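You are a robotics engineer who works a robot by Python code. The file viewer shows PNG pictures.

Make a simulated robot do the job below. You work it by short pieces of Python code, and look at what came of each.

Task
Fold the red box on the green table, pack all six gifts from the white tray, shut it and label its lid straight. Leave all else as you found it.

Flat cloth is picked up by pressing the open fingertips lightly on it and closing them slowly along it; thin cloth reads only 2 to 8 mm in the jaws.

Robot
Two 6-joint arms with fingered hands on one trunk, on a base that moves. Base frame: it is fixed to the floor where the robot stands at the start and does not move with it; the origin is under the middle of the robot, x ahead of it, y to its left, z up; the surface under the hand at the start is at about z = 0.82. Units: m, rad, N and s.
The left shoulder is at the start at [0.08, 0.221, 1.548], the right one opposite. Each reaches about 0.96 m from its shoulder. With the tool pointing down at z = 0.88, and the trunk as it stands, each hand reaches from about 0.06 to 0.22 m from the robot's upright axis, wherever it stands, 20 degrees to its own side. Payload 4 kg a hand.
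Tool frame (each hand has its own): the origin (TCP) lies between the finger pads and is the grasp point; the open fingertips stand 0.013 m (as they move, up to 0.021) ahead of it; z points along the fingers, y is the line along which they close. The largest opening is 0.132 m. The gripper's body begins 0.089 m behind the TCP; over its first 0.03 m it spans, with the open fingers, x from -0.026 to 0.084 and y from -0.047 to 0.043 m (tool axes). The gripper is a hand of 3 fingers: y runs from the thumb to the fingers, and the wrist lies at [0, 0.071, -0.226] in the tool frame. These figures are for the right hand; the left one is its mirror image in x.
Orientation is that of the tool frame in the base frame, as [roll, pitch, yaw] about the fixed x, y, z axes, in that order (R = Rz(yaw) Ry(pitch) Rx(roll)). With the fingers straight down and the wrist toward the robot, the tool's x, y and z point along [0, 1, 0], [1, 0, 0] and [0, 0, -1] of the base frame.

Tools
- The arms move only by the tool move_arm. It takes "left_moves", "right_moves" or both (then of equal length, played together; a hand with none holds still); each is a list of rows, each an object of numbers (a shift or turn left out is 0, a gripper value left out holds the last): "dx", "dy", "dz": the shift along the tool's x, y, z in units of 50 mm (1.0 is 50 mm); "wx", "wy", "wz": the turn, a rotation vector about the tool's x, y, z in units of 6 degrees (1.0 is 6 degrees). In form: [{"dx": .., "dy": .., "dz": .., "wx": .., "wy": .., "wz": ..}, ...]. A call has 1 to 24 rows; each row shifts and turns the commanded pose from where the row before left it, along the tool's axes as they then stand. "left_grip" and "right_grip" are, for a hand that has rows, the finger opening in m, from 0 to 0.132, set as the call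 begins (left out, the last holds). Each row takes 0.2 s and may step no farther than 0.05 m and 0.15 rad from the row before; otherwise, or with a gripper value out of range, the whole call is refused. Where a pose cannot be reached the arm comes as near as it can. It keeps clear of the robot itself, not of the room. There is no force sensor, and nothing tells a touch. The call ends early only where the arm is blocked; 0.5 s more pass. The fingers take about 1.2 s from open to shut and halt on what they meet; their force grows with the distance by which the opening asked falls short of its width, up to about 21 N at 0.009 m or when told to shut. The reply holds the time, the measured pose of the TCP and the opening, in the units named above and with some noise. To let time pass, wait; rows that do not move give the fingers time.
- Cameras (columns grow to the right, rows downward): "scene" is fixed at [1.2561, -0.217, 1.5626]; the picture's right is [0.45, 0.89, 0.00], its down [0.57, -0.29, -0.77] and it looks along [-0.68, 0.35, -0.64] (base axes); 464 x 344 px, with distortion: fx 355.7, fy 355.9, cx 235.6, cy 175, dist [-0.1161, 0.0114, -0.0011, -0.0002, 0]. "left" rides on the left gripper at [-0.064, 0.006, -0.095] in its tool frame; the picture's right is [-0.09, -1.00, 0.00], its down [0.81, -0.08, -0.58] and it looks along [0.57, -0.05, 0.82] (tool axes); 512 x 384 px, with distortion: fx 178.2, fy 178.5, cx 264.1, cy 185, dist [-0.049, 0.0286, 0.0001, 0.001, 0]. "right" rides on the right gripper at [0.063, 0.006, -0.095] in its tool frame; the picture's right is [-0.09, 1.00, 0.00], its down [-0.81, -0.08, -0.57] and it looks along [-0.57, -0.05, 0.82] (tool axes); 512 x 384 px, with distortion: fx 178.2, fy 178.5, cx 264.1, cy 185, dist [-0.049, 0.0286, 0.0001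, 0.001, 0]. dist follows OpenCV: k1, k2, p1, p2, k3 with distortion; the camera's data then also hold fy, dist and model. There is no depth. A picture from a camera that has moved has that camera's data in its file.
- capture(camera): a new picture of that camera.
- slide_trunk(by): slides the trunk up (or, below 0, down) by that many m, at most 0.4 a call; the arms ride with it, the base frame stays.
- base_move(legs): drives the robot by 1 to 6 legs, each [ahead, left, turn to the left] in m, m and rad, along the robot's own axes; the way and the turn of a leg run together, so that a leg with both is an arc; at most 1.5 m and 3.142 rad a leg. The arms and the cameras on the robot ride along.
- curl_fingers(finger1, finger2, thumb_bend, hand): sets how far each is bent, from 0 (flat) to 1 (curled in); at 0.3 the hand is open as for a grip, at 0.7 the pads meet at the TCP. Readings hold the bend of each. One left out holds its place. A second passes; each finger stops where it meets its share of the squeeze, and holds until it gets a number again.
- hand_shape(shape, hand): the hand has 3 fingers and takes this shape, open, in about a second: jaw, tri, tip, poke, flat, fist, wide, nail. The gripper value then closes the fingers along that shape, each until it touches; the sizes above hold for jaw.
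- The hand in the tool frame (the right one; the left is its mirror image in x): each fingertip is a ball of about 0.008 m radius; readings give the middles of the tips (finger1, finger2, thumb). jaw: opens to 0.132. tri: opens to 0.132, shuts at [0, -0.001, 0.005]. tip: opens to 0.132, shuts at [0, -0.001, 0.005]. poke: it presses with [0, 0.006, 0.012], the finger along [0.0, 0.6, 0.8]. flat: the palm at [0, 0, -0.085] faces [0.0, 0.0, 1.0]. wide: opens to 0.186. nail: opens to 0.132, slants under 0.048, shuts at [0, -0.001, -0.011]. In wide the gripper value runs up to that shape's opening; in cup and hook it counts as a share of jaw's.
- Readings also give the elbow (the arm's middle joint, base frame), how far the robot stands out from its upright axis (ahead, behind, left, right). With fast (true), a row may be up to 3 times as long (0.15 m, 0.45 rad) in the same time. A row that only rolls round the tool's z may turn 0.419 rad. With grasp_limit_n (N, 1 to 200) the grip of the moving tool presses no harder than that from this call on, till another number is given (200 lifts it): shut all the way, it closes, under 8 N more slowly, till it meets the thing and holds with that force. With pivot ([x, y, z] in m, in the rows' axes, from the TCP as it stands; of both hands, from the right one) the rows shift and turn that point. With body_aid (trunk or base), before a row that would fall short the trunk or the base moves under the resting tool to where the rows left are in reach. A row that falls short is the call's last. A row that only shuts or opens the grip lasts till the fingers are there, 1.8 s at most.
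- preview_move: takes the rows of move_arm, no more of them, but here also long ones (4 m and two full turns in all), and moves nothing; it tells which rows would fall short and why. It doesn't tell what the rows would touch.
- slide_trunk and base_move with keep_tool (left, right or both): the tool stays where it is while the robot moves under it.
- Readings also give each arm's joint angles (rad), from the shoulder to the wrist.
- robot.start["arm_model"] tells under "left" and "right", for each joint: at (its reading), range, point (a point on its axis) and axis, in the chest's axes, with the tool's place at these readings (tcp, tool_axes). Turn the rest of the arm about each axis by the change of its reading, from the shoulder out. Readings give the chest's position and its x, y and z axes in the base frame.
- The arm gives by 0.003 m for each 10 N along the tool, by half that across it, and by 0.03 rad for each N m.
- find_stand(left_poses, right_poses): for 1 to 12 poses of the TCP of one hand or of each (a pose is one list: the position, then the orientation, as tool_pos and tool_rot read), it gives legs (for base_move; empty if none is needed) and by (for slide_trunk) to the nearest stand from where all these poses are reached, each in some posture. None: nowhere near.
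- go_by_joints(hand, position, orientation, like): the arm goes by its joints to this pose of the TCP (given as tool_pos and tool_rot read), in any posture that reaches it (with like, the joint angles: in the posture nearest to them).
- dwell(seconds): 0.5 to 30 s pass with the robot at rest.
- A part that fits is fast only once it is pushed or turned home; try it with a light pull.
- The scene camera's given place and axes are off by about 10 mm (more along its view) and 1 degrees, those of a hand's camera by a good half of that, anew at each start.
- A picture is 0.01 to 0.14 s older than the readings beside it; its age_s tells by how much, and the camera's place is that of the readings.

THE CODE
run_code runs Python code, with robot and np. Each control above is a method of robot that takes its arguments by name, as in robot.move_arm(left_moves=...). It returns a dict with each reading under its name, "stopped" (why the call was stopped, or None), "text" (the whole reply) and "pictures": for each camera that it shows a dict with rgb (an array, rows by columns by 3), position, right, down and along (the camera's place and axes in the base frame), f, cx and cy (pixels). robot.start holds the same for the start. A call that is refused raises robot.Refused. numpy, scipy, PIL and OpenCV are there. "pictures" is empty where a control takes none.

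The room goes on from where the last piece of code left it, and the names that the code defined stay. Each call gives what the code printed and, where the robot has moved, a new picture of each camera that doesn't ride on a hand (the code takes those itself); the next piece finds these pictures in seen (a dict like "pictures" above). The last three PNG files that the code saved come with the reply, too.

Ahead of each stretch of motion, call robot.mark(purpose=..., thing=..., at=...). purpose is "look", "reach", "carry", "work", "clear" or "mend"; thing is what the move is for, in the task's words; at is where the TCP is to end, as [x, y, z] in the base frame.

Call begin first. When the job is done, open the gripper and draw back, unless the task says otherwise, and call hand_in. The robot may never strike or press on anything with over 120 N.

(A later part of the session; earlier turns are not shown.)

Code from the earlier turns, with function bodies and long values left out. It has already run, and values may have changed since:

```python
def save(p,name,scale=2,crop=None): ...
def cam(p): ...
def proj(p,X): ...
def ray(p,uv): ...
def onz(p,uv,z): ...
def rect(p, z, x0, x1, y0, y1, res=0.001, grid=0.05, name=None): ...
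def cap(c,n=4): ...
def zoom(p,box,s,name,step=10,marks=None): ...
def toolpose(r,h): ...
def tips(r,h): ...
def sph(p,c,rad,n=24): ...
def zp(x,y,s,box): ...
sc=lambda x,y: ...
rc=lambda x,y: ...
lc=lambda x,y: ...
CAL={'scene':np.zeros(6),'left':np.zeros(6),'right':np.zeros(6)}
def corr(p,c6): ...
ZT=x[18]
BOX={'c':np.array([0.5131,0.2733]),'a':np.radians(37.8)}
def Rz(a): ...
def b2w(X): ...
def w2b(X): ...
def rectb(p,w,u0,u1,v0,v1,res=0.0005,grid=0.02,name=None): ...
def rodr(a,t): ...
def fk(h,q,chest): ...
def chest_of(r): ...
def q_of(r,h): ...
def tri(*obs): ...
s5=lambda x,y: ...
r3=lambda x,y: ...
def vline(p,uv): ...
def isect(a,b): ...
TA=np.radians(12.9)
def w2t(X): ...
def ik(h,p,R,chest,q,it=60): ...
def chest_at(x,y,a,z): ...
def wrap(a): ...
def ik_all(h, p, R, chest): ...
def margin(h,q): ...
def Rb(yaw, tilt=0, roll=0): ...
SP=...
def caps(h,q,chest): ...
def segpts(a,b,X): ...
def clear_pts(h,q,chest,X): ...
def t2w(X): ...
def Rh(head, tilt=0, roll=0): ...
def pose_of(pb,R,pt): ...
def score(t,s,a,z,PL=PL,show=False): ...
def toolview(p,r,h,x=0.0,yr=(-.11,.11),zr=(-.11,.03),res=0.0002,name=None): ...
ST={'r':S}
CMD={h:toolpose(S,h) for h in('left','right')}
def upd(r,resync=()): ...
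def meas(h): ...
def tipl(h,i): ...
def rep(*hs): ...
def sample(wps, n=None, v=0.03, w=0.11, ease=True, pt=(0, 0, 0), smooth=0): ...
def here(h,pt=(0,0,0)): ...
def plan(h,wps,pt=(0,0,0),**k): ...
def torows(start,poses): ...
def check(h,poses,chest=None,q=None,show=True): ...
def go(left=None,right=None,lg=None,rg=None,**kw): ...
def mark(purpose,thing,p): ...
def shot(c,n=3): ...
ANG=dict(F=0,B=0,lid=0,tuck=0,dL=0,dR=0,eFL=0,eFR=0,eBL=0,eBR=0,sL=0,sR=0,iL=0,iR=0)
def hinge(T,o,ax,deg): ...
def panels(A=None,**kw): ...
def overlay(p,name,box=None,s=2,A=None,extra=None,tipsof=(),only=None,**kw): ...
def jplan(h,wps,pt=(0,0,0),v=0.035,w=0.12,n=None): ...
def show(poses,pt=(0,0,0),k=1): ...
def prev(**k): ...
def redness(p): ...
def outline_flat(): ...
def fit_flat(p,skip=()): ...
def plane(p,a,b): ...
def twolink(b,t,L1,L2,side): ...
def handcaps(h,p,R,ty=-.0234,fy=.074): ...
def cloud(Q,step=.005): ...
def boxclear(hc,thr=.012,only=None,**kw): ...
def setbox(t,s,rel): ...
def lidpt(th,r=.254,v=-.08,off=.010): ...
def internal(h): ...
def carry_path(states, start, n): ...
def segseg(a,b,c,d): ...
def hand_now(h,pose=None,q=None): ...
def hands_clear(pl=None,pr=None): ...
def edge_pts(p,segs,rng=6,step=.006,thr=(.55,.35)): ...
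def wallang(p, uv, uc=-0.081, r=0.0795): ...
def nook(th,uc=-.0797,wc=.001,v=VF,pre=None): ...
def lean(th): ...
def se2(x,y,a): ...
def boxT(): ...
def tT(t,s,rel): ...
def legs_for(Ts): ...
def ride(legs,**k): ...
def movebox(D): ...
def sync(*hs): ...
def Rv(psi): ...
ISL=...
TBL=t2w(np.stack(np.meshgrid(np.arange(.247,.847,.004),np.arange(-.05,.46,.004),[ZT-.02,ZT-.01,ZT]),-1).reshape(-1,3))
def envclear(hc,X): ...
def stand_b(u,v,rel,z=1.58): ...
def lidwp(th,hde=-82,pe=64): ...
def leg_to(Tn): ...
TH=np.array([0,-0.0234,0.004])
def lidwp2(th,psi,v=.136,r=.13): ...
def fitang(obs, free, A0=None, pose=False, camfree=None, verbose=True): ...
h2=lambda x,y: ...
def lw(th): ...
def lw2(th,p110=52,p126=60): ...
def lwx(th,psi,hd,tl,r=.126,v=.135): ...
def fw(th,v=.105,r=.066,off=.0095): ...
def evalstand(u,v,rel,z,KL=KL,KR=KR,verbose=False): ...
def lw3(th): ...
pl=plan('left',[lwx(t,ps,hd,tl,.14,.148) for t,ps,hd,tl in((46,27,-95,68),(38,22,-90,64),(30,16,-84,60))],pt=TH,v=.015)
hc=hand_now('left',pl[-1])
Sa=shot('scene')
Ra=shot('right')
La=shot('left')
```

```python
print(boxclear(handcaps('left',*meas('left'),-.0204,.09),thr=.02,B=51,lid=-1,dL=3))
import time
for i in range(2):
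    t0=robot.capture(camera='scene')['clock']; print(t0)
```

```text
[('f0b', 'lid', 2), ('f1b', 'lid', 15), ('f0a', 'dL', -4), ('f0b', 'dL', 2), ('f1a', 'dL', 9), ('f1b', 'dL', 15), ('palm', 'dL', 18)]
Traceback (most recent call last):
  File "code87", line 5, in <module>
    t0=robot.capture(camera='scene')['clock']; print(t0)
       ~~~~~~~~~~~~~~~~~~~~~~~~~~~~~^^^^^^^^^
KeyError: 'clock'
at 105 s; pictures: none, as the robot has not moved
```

```python
ch=chest_of(ST['r'])
def tipy(op): return op/2+.0085
def capsfull(h,p,R,ty,fy,ch,q=None):
    hc=handcaps(h,p,R,ty,fy); sol=ik_all(h,p,R,ch)
    if not sol: return None,None
    q=sol[1]; _,_,pts,axs=fk(h,q,ch); hc['wrist']=(pts[4]-axs[4]*.025,pts[4]+axs[4]*.025,.048); hc['fore']=(pts[2],pts[4],.047); return hc,q
XB={th:np.vstack([b2w(cloud(Q,.008)) for n,Q in panels(B=th,lid=3).items() if n in('lid','dR','tuck','dL')]) for th in range(120,171,5)}
for (u,v) in((-.14,-.04),(-.145,-.08),(-.14,.03)):
  for hd in(10,25):
    for tl in(58,68,76):
        op=.02; pt=np.array([0,-tipy(op),.004]); p,R=pose_of((u,v,.012),Rh(hd,tl),pt); hc,q=capsfull('right',p,R,-tipy(op),tipy(op),ch)
        if hc is None: continue
        mx=120
        for th in sorted(XB):
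            if envclear(hc,XB[th])[0]<.004: break
            mx=th
        low=min((round(min(a[2],b[2])-r-ZT,3),k) for k,(a,b,r) in hc.items() if k!='th2')
        print(u,v,hd,tl,'max',mx,'q',np.round(q,2),'stand',envclear(hc,SP),'low',low,'knuckle',np.round(w2b(hc['th2'][0])*1000))
```

```text
-0.14 -0.04 10 58 max 150 q [-0.88 -0.33  1.45 -0.2  -0.86  0.61] stand (0.061, 'pack') low (np.float64(-0.002), 'th1') knuckle [-189.  -49.   10.]
-0.14 -0.04 10 68 max 150 q [-0.97 -0.34  1.36 -0.45 -0.65  0.9 ] stand (0.054, 'pack') low (np.float64(-0.01), 'th1') knuckle [-188.  -49.    2.]
-0.14 -0.04 10 76 max 155 q [-1.05 -0.33  1.25 -0.79 -0.54  1.28] stand (0.048, 'pack') low (np.float64(-0.017), 'th1') knuckle [-186.  -48.   -5.]
-0.14 -0.04 25 58 max 150 q [-0.7  -0.35  1.46 -0.02 -0.8   0.07] stand (0.037, 'pack') low (np.float64(-0.002), 'th1') knuckle [-185.  -61.   10.]
-0.14 -0.04 25 68 max 150 q [-0.71 -0.38  1.38 -0.07 -0.52  0.12] stand (0.027, 'pack') low (np.float64(-0.01), 'th1') knuckle [-184.  -61.    2.]
-0.14 -0.04 25 76 max 150 q [-0.72 -0.37  1.27 -0.17 -0.28  0.23] stand (0.019, 'pack') low (np.float64(-0.017), 'th1') knuckle [-183.  -60.   -5.]
-0.145 -0.08 10 58 max 150 q [-0.73 -0.39  1.49 -0.15 -0.81  0.43] stand (0.029, 'pack') low (np.float64(-0.002), 'th1') knuckle [-194.  -89.   10.]
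-0.145 -0.08 10 68 max 150 q [-0.8  -0.41  1.4  -0.36 -0.57  0.69] stand (0.024, 'pack') low (np.float64(-0.01), 'th1') knuckle [-193.  -89.    2.]
-0.145 -0.08 10 76 max 155 q [-0.87 -0.4   1.29 -0.74 -0.42  1.1 ] stand (0.019, 'pack') low (np.float64(-0.017), 'th1') knuckle [-191.  -88.   -5.]
-0.145 -0.08 25 58 max 150 q [-0.51 -0.4   1.5   0.06 -0.79 -0.16] stand (0.004, 'pack') low (np.float64(-0.002), 'th1') knuckle [-190. -101.   10.]
-0.145 -0.08 25 68 max 150 q [-0.48 -0.42  1.41  0.15 -0.51 -0.28] stand (-0.002, 'pack') low (np.float64(-0.01), 'th1') knuckle [-189. -101.    2.]
-0.145 -0.08 25 76 max 155 q [-0.45 -0.42  1.3   0.4  -0.28 -0.54] stand (-0.007, 'pack') low (np.float64(-0.017), 'th1') knuckle [-188. -100.   -5.]
-0.14 0.03 10 58 max 150 q [-1.1  -0.21  1.35 -0.26 -0.92  0.85] stand (0.126, 'pack') low (np.float64(-0.002), 'th1') knuckle [-189.   21.   10.]
-0.14 0.03 10 68 max 150 q [-1.19 -0.22  1.26 -0.51 -0.76  1.13] stand (0.119, 'pack') low (np.float64(-0.01), 'th1') knuckle [-188.   21.    2.]
-0.14 0.03 10 76 max 155 q [-1.26 -0.2   1.15 -0.8  -0.68  1.45] stand (0.112, 'pack') low (np.float64(-0.017), 'th1') knuckle [-186.   22.   -5.]
-0.14 0.03 25 58 max 150 q [-0.96 -0.25  1.39 -0.13 -0.85  0.39] stand (0.104, 'pack') low (np.float64(-0.002), 'th1') knuckle [-185.    9.   10.]
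-0.14 0.03 25 68 max 150 q [-1.01 -0.28  1.31 -0.31 -0.6   0.59] stand (0.093, 'pack') low (np.float64(-0.01), 'th1') knuckle [-184.    9.    2.]
-0.14 0.03 25 76 max 150 q [-1.05 -0.27  1.21 -0.62 -0.42  0.91] stand (0.085, 'pack') low (np.float64(-0.017), 'th1') knuckle [-183.   10.   -5.]
at 105 s; pictures: none, as the robot has not moved
```

```python
op=.05; TR5=np.array([0,-tipy(op),.004]); Rr_=Rh(10,54)
pr=plan('right',[((-.052,-.02,.024),Rh(10,57)),((-.128,-.033,.024),Rr_),((-.14,-.035,.014),Rr_),((-.14,-.035,.0055),Rr_)],pt=TR5,v=.022,smooth=1)
show(pr,TR5); check('right',pr); 
pl=plan('left',[lwx(t,ps,hd,tl,.14,.146) for t,ps,hd,tl in((38,22,-90,64),(47,28,-95,68))],pt=TH,n=len(pr))
check('left',pl); prev(left=pl,right=pr); hands_clear(pl,pr)
hc,q=capsfull('right',*pr[-1],-tipy(op),tipy(op),ch); print([(th,envclear(hc,XB[th])) for th in(140,145,150)],w2b(hc['th2'][0]))
```

```text
[[-49, -19, 18], [-64, -22, 22], [-83, -25, 24], [-104, -29, 24], [-123, -32, 22], [-136, -34, 15], [-140, -35, 5]]
right 7 rows: ik err 0.0000 margin 0.86 max step 0.06 stand clear 0.079 (row 6) min|q6| 0.94 end q [-0.85 -0.29  1.47 -0.13 -0.97  0.54]
left 7 rows: ik err 0.0000 margin 0.42 max step 0.07 stand clear 0.431 (row 6) min|q6| 0.81 end q [ 0.38  0.42  0.72  0.72 -0.93 -2.34]
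every row is in reach
left 
hands clear (0.2, 0, 'f1b', 'f0b')
[(140, (0.033, 'f1a')), (145, (0.013, 'f1a')), (150, (-0.006, 'f1a'))] [-0.1886 -0.0436  0.0146]
at 105 s; pictures: scene
```

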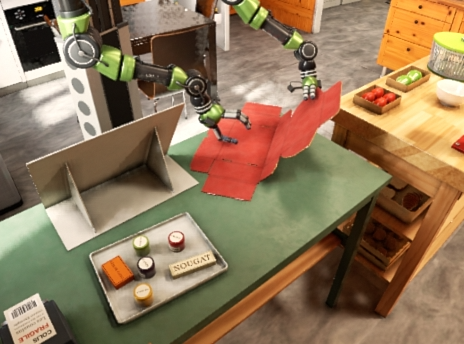

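```python
pr=plan('right',[((-.052,-.02,.024),Rh(10,57)),((-.136,-.033,.024),Rr_),((-.148,-.036,.014),Rr_),((-.148,-.036,.0055),Rr_)],pt=TR5,v=.022,smooth=1)
pl=plan('left',[lwx(t,ps,hd,tl,.14,.146) for t,ps,hd,tl in((38,22,-90,64),(47,28,-95,68))],pt=TH,n=len(pr))
mark('reach','front edge of the red box, to hold it down',pr[-1][0])
r=go(left=pl,right=pr,rg=op); rep()
def lw4(th):
    T=[47,68,95,128,152]; I=lambda a:np.interp(th,T,a)
    return lwx(th,I([28,36,38,38,42]),I([-95,-98,-98,-100,-100]),I([68,76,79,80,78]),I([.14,.141,.142,.142,.142]),I([.146,.147,.148,.148,.148]))
pl=plan('left',[lw4(t) for t in(57,68,80,95,106,117,128,140,151)],pt=TH,v=.028)
q=check('left',pl); prev(left=pl); hands_clear(pl=pl)
for p,R in pl:
    x=w2b(p+R@TH); th=np.degrees(np.arctan2(x[2],x[0]-.081)+np.arcsin(.011/np.hypot(x[2],x[0]-.081)))
    print(round(th),boxclear(handcaps('left',p,R,-.0204,.09),B=th-3,lid=2,dL=6))
```

```text
left tcp(box) [173.6 141.5 115.2] err [ 0.3  0.5 -1. ] [-0.2  0.2  0.1] open 0.0955 bend [0.14, 0.14, 0.64] q [ 0.38  0.4   0.76  0.71 -0.94 -2.33]
    tips(box) [[121.8, 112.0, 183.0], [141.5, 109.3, 193.7], [181.9, 144.5, 98.8]] local [[-11.6, 89.4, -3.0], [11.0, 90.0, -2.3], [-0.5, -18.2, 4.1]]
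right tcp(box) [-131.6  -32.8   38.9] err [0.2 0.4 3.9] [ 0.1 -0.1 -0.2] open 0.046 bend [0.55, 0.55, 0.57] q [-0.88 -0.32  1.5  -0.14 -0.97  0.57]
    tips(box) [[-110.5, -16.6, 63.0], [-107.7, -40.4, 61.3], [-145.2, -35.3, 13.8]] local [[12.4, 33.3, 5.0], [-11.6, 31.2, 4.9], [-0.2, -28.4, 3.5]]
t 107.7 chest [0.0012, -0.0232, 1.5801] base [0.0002, -0.0258, 0.628]
left 11 rows: ik err 0.0000 margin 0.16 max step 0.12 stand clear 0.411 (row 10) min|q6| 0.97 end q [ 0.63 -0.15  1.29  0.95 -1.14 -2.84]
every row is in reach
left 
hands clear (0.125, 10, 'f1b', 'cam')
52 [('th2', 'dL', -1)]
61 [('th2', 'dL', -1)]
72 [('th2', 'dL', -1)]
83 [('th2', 'dL', -2)]
94 [('th2', 'dL', -2)]
104 [('th2', 'dL', -1), ('f0a', 'dL', 7)]
115 [('f0b', 'tuck', 12), ('th2', 'dL', -1), ('f0a', 'dL', 10), ('f0b', 'dL', 12), ('f1a', 'dL', 9)]
126 [('f0b', 'lid', 11), ('f0b', 'tuck', 9), ('th2', 'dL', -1), ('f1a', 'dL', 7), ('f1b', 'dL', 11)]
137 [('f1b', 'lid', 11), ('f1b', 'tuck', 11), ('th2', 'dL', 0)]
146 [('th2', 'dL', 0)]
151 [('th2', 'dL', 0)]
at 108 s; pictures: scene
```

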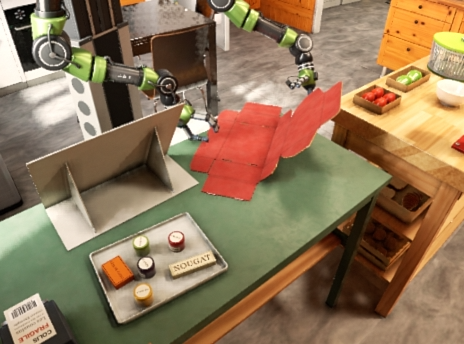

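```python
Sa=shot('scene'); La=shot('left')
overlay(Sa,'s0.png',(240,70,350,190),6,B=53,lid=-1,dL=2)
mark('work','back wall of the red box',pl[-1][0])
r=go(left=pl); rep()
Sa=shot('scene'); Ra=shot('right'); La=shot('left')
overlay(Sa,'s.png',(140,60,320,220),5,B=147,lid=3,dL=6);  overlay(La,'l.png',None,2,B=147,lid=3,dL=6,tipsof=['left'])
```

```text
left tcp(box) [-53.1 146.8  99.2] err [ 0.7 -0.3  2.2] [-0.1 -0.2  0.2] open 0.0952 bend [0.14, 0.14, 0.64] q [ 0.63 -0.16  1.31  0.95 -1.14 -2.84]
    tips(box) [[-122.6, 133.4, 155.2], [-106.4, 128.8, 170.3], [-41.0, 146.7, 85.0]] local [[-11.6, 89.4, -3.0], [11.0, 90.0, -2.3], [-0.5, -18.2, 4.1]]
right tcp(box) [-128.7  -31.9   40.1] err [3.1 1.2 5.1] [ 0.1 -0.1 -0. ] open 0.0489 bend [0.55, 0.55, 0.55] q [-0.88 -0.32  1.51 -0.14 -0.98  0.57]
    tips(box) [[-107.6, -15.6, 64.2], [-104.8, -39.5, 62.5], [-144.6, -34.3, 10.9]] local [[12.4, 33.3, 5.0], [-11.6, 31.2, 4.9], [0.4, -33.1, 4.1]]
t 110.6 chest [0.0001, -0.0248, 1.579] base [0.0002, -0.0257, 0.628]
at 111 s; pictures: scene, s0.png, s.png, l.png
```

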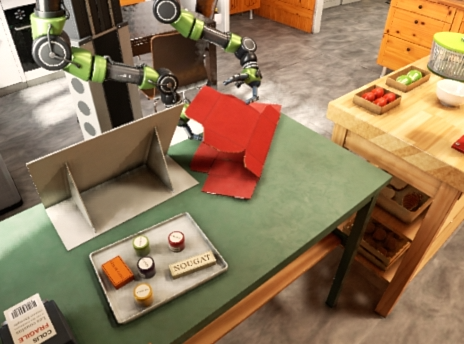

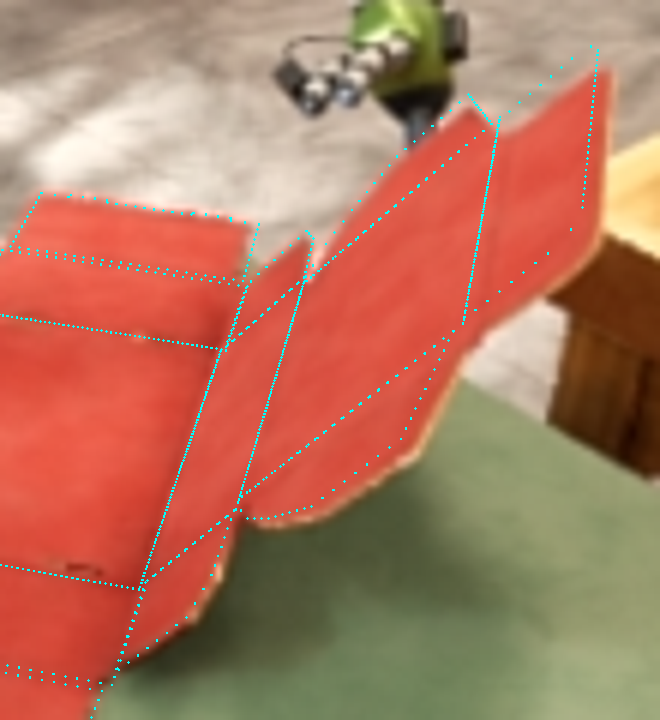

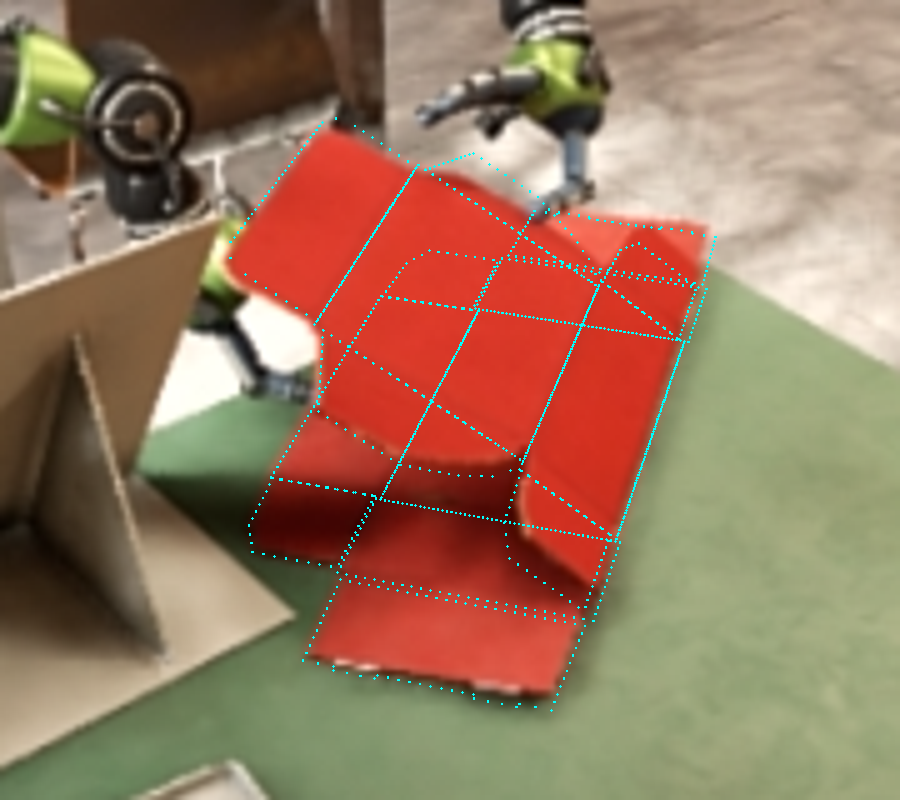

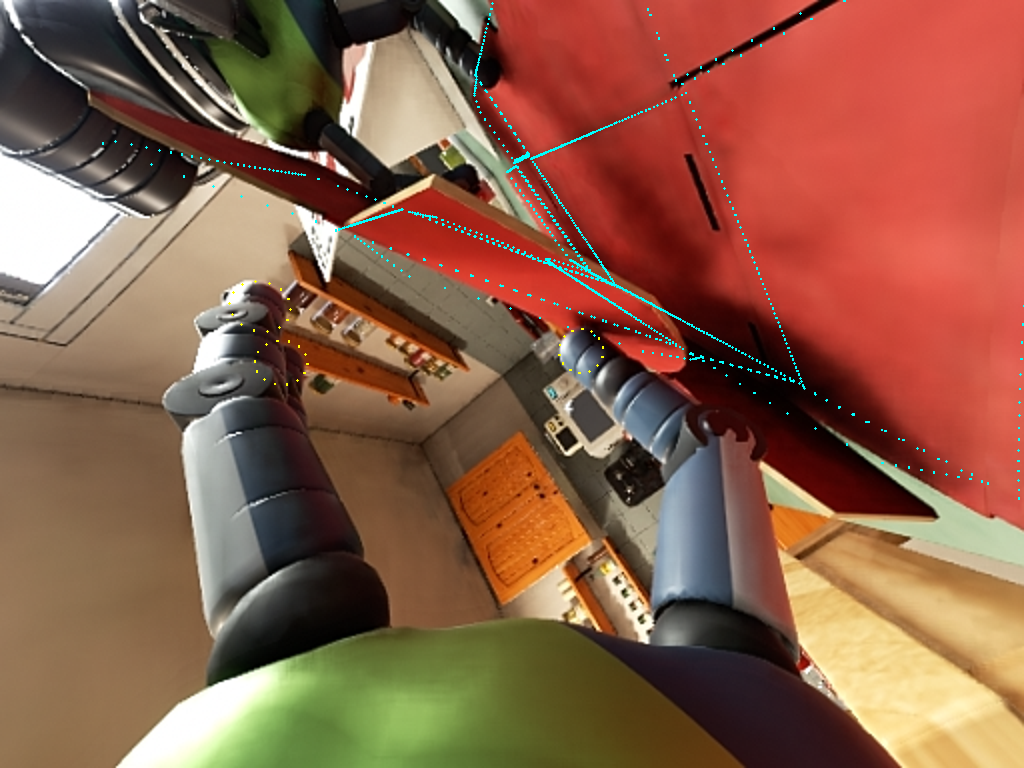

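```python
S147,L147,R147=Sa,La,Ra
panels0=panels if 'panels0' not in globals() else panels0
def panels(A=None,**kw):
    A=dict(ANG if A is None else A,**kw); t=A.get('tip',0); P=panels0(A)
    if t:
        Rt=rodr(np.array([0,-1.,0]),np.radians(t)); o=np.array([-.081,0,.0009])
        for n in P:
            if n not in('F','eFL','eFR'): P[n]=(P[n]-o)@Rt.T+o
    return P
overlay(Sa,'s.png',(180,75,300,205),8,B=135,lid=10,dL=25,tip=6);  overlay(La,'l.png',None,2,B=135,lid=10,dL=25,tip=6,tipsof=['left']); overlay(Ra,'r.png',None,2,B=135,lid=10,dL=25,tip=6)
```

```text
at 111 s; pictures: s.png, l.png, r.png
```

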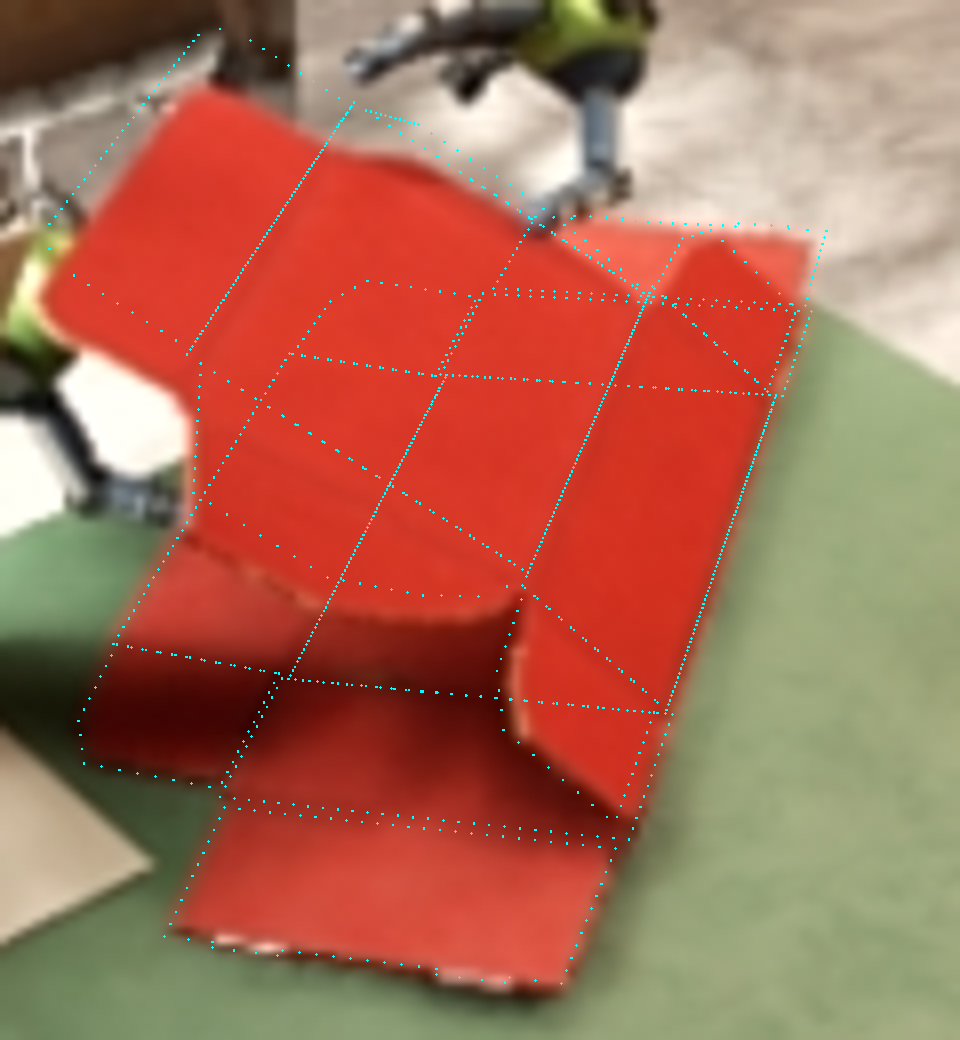

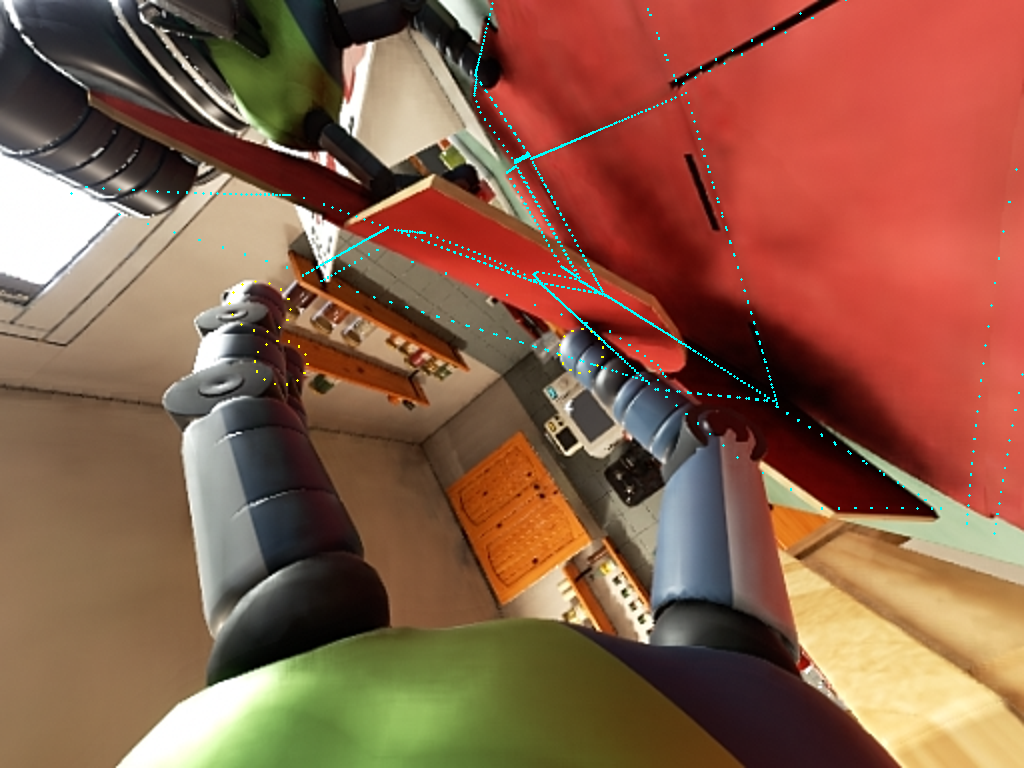

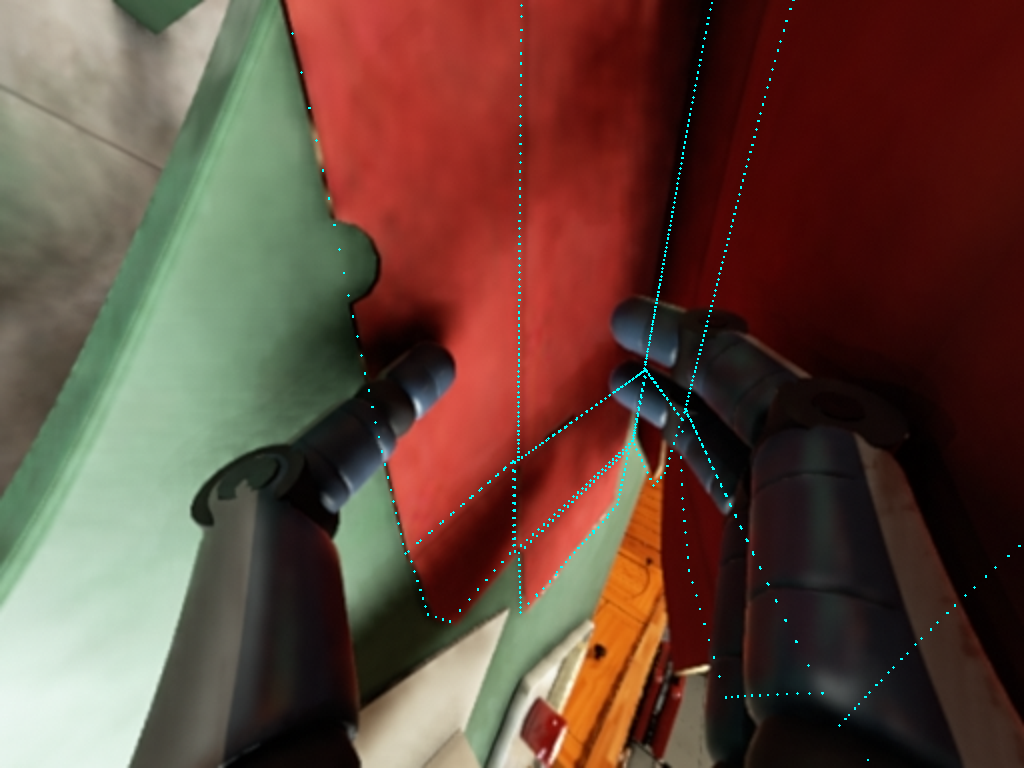

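```python
def zs(x,y,o=(180,75),s=8): return np.array([o[0]+x/s-.5,o[1]+y/s-.5])
def z2(x,y): return np.array([x/2-.5,y/2-.5])
obs=[(La,'dL',5,z2(434,180)),(La,'dL',6,z2(345,222)),(La,'eBL',3,z2(835,516)),(La,'eBL',2,z2(932,514)),(La,'tuck',5,z2(90,99)),
 (Sa,'eBR',1,zs(635,820)),(Sa,'eBR',3,zs(520,738)),(Sa,'tuck',2,zs(42,300)),(Sa,'tuck',5,zs(205,88)),(Sa,'iR',1,zs(170,930)),(Sa,'iR',10,zs(562,992)),(Sa,'eBL',3,zs(712,240)),(Sa,'dR',5,zs(182,535)),(Sa,'dR',4,zs(320,608))]
A147=fitang(obs,['B','lid','dL','tip','tuck'],dict(ANG,B=135,lid=10,dL=25,tip=5))
```

```text
{'B': (137.4, 1.0), 'lid': (17.2, 1.4), 'dL': (22.6, 0.9), 'tip': (4.9, 0.5), 'tuck': (-5.7, 1.4)} pose [0.1 0.  0. ] res [ 1.9  0.9  0.9  0.3 -1.9 -2.4  1.4 -0.8 -2.7  0.7 -1.9  0.4 -2.  -0.2 -1.6  1.6 -0.2 -0.8  0.7  1.1  1.8 -0.8  0.8 -0.6  0.2  0.2  0.8 -0.8]
at 111 s; pictures: none, as the robot has not moved
```

```python
def Rl(psi,hd,tl): return Rv(psi)@Rh(hd,tl)
W=[((-.034,.135,.088),Rl(32,-97,64)),((-.016,.118,.086),Rl(22,-93,48)),((.008,.103,.074),Rl(12,-88,35)),((.026,.096,.057),Rl(5,-85,27)),((.027,.095,.045),Rl(3,-85,25))]
pl=plan('left',W,pt=TH,w=.1,smooth=1); show(pl,TH)
q=check('left',pl); prev(left=pl); hands_clear(pl=pl)
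for i,(p,R) in enumerate(pl):
    print(i,boxclear(handcaps('left',p,R,-.0204,.09),A=A147))
```

```text
[[-37, 146, 81], [-36, 142, 83], [-35, 138, 86], [-32, 134, 87], [-28, 129, 87], [-23, 124, 87], [-17, 120, 86], [-11, 115, 83], [-4, 110, 80], [4, 106, 76], [12, 102, 70], [19, 99, 63], [25, 96, 54], [27, 95, 45]]
left 14 rows: ik err 0.0000 margin 0.23 max step 0.20 stand clear 0.277 (row 13) min|q6| 0.97 end q [-0.14  0.06  1.33 -0.25 -1.46 -1.1 ]
every row is in reach
left 
hands clear (0.084, 6, 'f1b', 'f0a')
0 [('th2', 'dL', 2)]
1 [('th2', 'dL', 3)]
2 [('th2', 'dL', 4)]
3 [('th2', 'lid', 11), ('th2', 'dL', 4)]
4 [('th2', 'lid', 8), ('th2', 'dL', 4)]
5 [('th2', 'lid', 4), ('th2', 'dL', 3)]
6 [('th2', 'lid', 2), ('th2', 'dL', 2)]
7 [('th2', 'lid', 1), ('th2', 'dL', 1)]
8 [('th2', 'lid', 1), ('th2', 'dL', 1)]
9 [('th2', 'B', 11), ('th2', 'lid', -1), ('th2', 'dL', 2)]
10 [('th2', 'B', 1), ('th2', 'eBL', 10), ('th2', 'lid', -3), ('th2', 'dL', 1)]
11 [('th2', 'B', -7), ('th2', 'eBL', 4), ('th2', 'lid', -7), ('th2', 'dL', -1)]
12 [('th1', 'B', 11), ('th2', 'B', -8), ('th1', 'eBL', 7), ('th2', 'eBL', 0), ('th2', 'lid', -3), ('th2', 'dL', -1)]
13 [('th1', 'B', 4), ('th2', 'B', -8), ('th1', 'eBL', -1), ('th2', 'eBL', -5), ('th2', 'lid', -1), ('th1', 'dL', 7), ('th2', 'dL', 1)]
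at 111 s; pictures: scene
```

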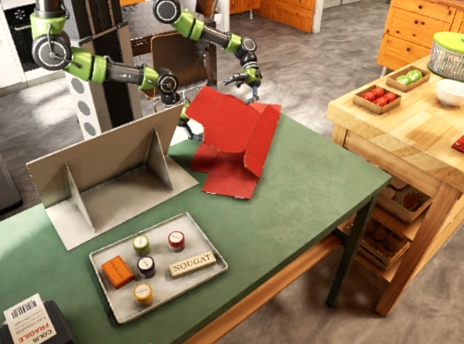

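```python
mark('work','back wall of the red box',pl[-1][0])
r=go(left=pl); rep()
Sa=shot('scene'); Ra=shot('right'); La=shot('left')
kw=dict(B=148,lid=6,dL=12,tip=0)
overlay(Sa,'s.png',(180,75,300,205),8,**kw);  overlay(La,'l.png',None,2,tipsof=['left'],**kw); overlay(Ra,'r.png',None,2,**kw)
```

```text
left tcp(box) [26.7 83.1 68.1] err [-1.3  7.5  9.5] [ 1.  -0.5  0.1] open 0.0877 bend [0.14, 0.14, 0.65] q [-0.14  0.05  1.38 -0.28 -1.49 -1.1 ]
    tips(box) [[19.8, 1.9, 106.8], [42.4, 3.1, 107.8], [26.5, 94.0, 63.4]] local [[-11.6, 89.4, -3.0], [11.0, 90.0, -2.3], [0.5, -11.9, -0.2]]
right tcp(box) [-134.2  -32.5   42.2] err [-2.4  0.7  7.2] [-0.1 -0.1 -0.2] open 0.0496 bend [0.55, 0.55, 0.55] q [-0.87 -0.32  1.52 -0.14 -0.98  0.56]
    tips(box) [[-113.1, -16.2, 66.2], [-107.8, -40.7, 65.5], [-150.6, -35.7, 11.7]] local [[12.4, 33.3, 5.0], [-12.7, 33.3, 6.3], [-0.3, -34.5, 4.3]]
t 114.8 chest [-0.0034, -0.0277, 1.5797] base [0.0001, -0.0257, 0.628]
at 117 s; pictures: scene, s.png, l.png, r.png
```

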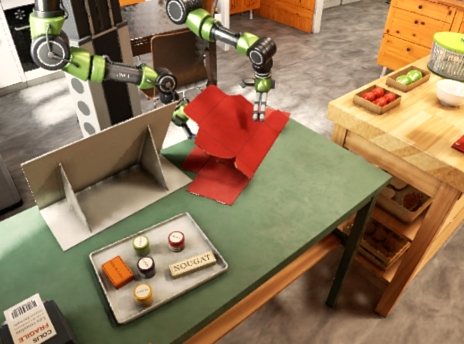

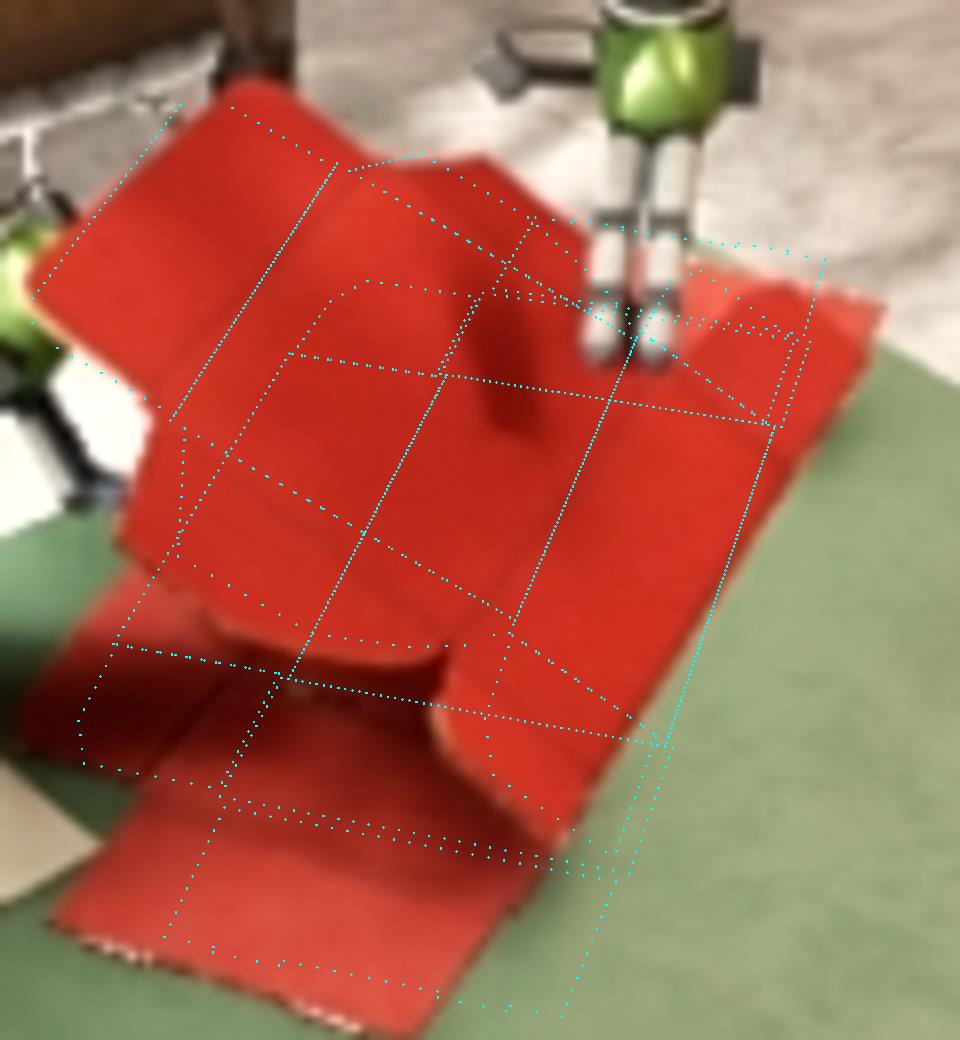

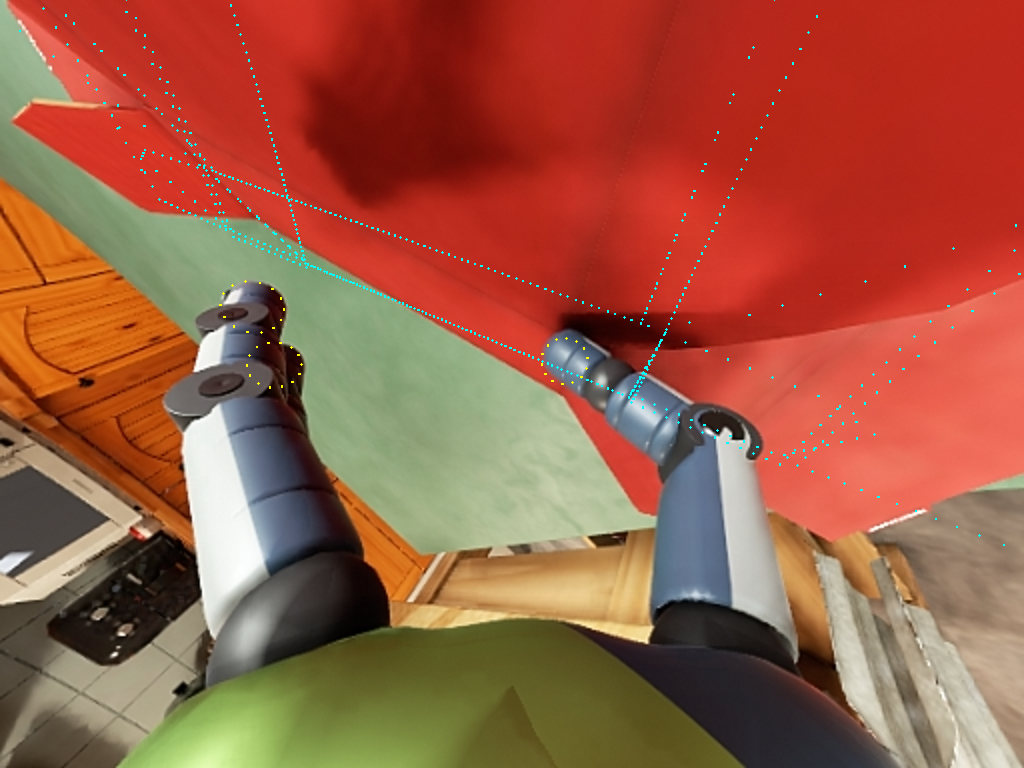

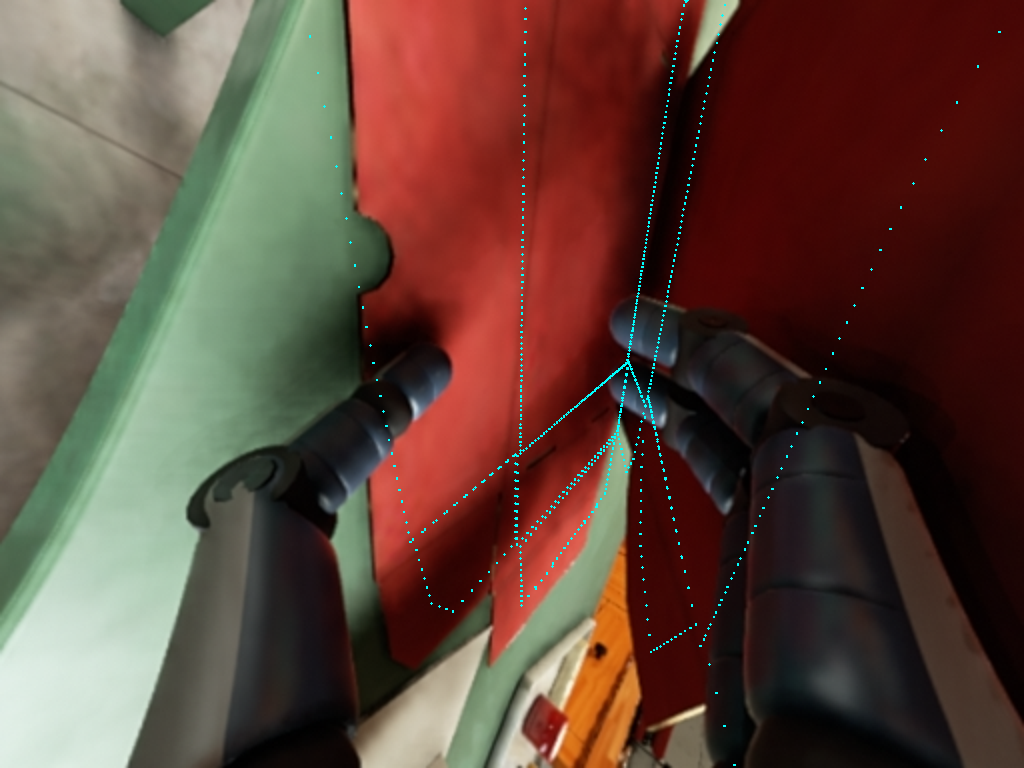

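```python
p,R=CMD['left']; pm,Rm=meas('left')
tgt=pm+np.array([0,0,.009])
pl=sample([(p,R),(tgt,R)],n=2,ease=False)
mark('mend','back wall of the red box',tgt)
r=go(left=pl); rep()
Sa=shot('scene'); Ra=shot('right'); La=shot('left')
zoom(Sa,(150,70,310,220),6,'s.png'); save(La,'l.png',2); save(Ra,'r.png',2)
```

```text
left tcp(box) [26.9 83.5 78.3] err [0.2 0.4 1.2] [ 0.2 -0.1  0. ] open 0.0936 bend [0.14, 0.14, 0.64] q [-0.12  0.03  1.43 -0.26 -1.52 -1.13]
    tips(box) [[20.1, 2.9, 118.2], [42.7, 4.0, 119.1], [26.3, 98.4, 66.8]] local [[-11.6, 89.4, -3.0], [11.0, 90.0, -2.3], [0.1, -18.4, 4.1]]
right tcp(box) [-134.1  -31.4   43.5] err [-2.3  1.7  8.5] [ 0.3  0.3 -0. ] open 0.0511 bend [0.55, 0.55, 0.55] q [-0.87 -0.33  1.52 -0.13 -0.99  0.56]
    tips(box) [[-112.8, -15.2, 67.5], [-107.6, -38.9, 67.7], [-151.0, -34.3, 12.4]] local [[12.4, 33.3, 5.0], [-11.8, 34.2, 5.6], [-0.1, -35.2, 4.5]]
t 117.9 chest [-0.0007, -0.0257, 1.5798] base [0.0002, -0.0258, 0.628]
at 118 s; pictures: scene, s.png, l.png, r.png
```

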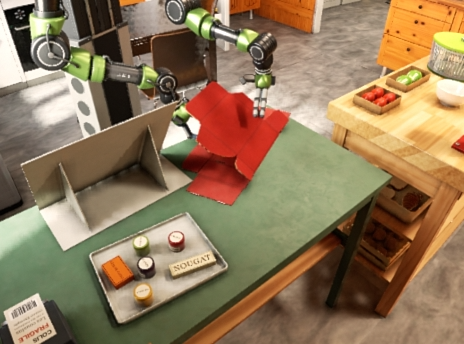

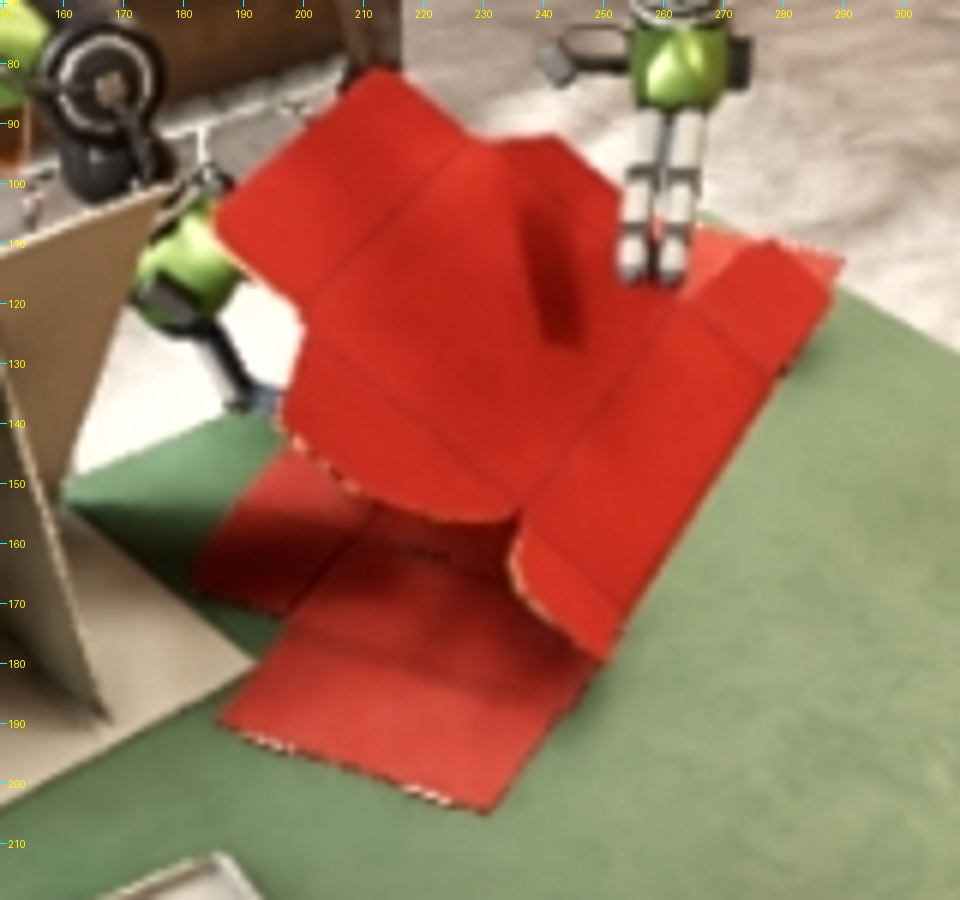

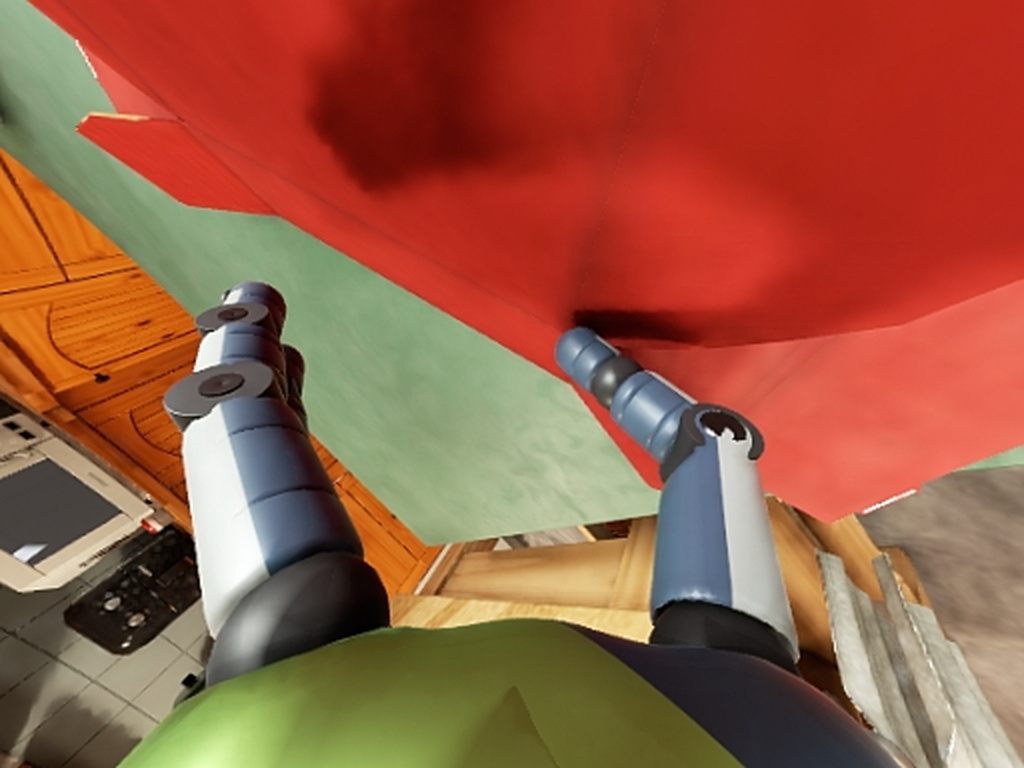

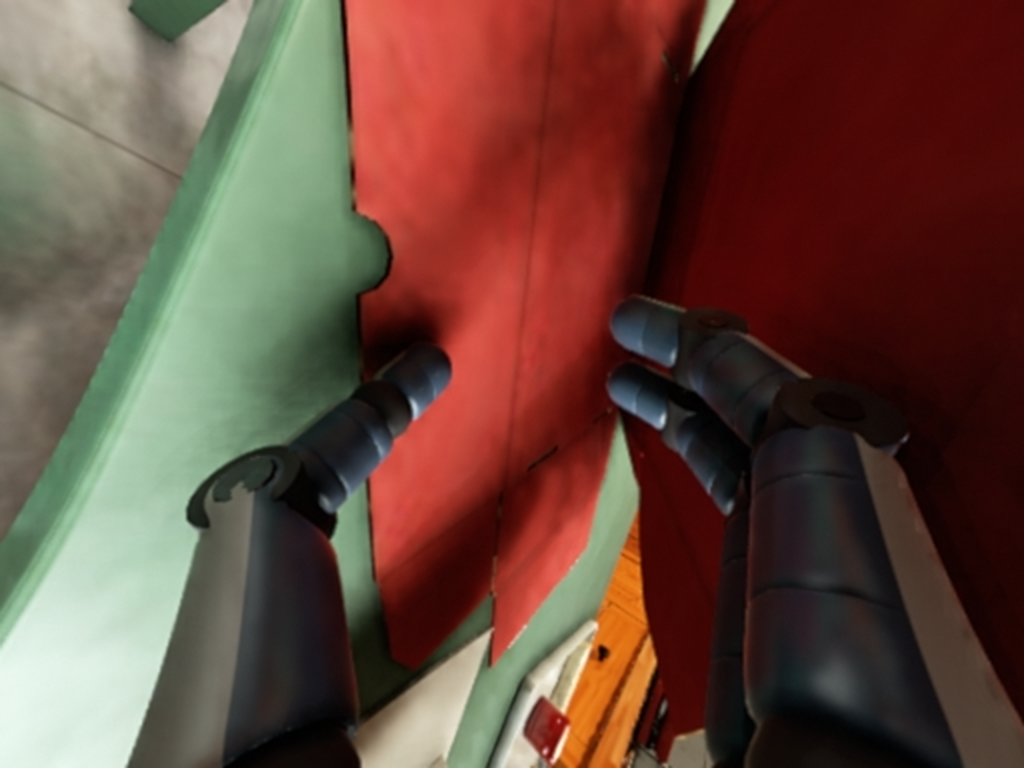

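```python
Z6=lambda x,y:zs(x,y,(150,70),6)
obs=[(Sa,'iR',1,Z6(218,720)),(Sa,'iR',10,Z6(490,815)),(Sa,'eBR',1,Z6(605,660)),(Sa,'iL',10,Z6(845,260)),(Sa,'eBL',3,Z6(772,240)),(Sa,'tuck',2,Z6(213,218)),(Sa,'tuck',5,Z6(388,68)),
 (Sa,'dR',5,Z6(278,425)),(Sa,'dR',4,Z6(345,485)),(Sa,'dL',5,Z6(553,135)),(Ra,'eFR',3,z2(415,668)),(Ra,'iR',1,z2(490,667)),(La,'iL',10,z2(832,522)),(La,'eBR',3,z2(78,127))]
B0=dict(BOX)
A2=fitang(obs,['B','lid','dL','tip','tuck','dR'],dict(ANG,B=135,lid=10,dL=12,tip=1),pose=True)
print(w2t(np.r_[BOX['c'],0])[:2],np.degrees(BOX['a']-TA))
overlay(Sa,'s.png',(150,70,310,220),6,A=A2); overlay(La,'l.png',None,2,A=A2); overlay(Ra,'r.png',None,2,A=A2)
print('plate corner',w2t(onz(Sa,[Z6(258,663)],ZT+.003)[0]))
S0=corr(robot.start['pictures']['scene'],CAL['scene'])
```

```text
{'B': (126.0, 1.4), 'lid': (19.0, 1.9), 'dL': (30.2, 2.2), 'tip': (2.0, 0.5), 'tuck': (20.8, 2.7), 'dR': (46.0, 31.2)} pose [ -1.2 -22.7  -8.2] res [ 0.7  1.   2.8 -2.7 -8.6  6.3  0.8 -3.3 -2.7 -2.2  1.1  1.1  0.4 -0.9  0.5 -0.9  6.4  3.  -2.  -1.6 -0.4 -0.3  0.3 -0.6 -1.2  2.7  1.4 -3. ]
[0.4205 0.1951] 26.468110800852706
plate corner [ 0.4521 -0.0552  0.8223]
at 118 s; pictures: s.png, l.png, r.png
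```

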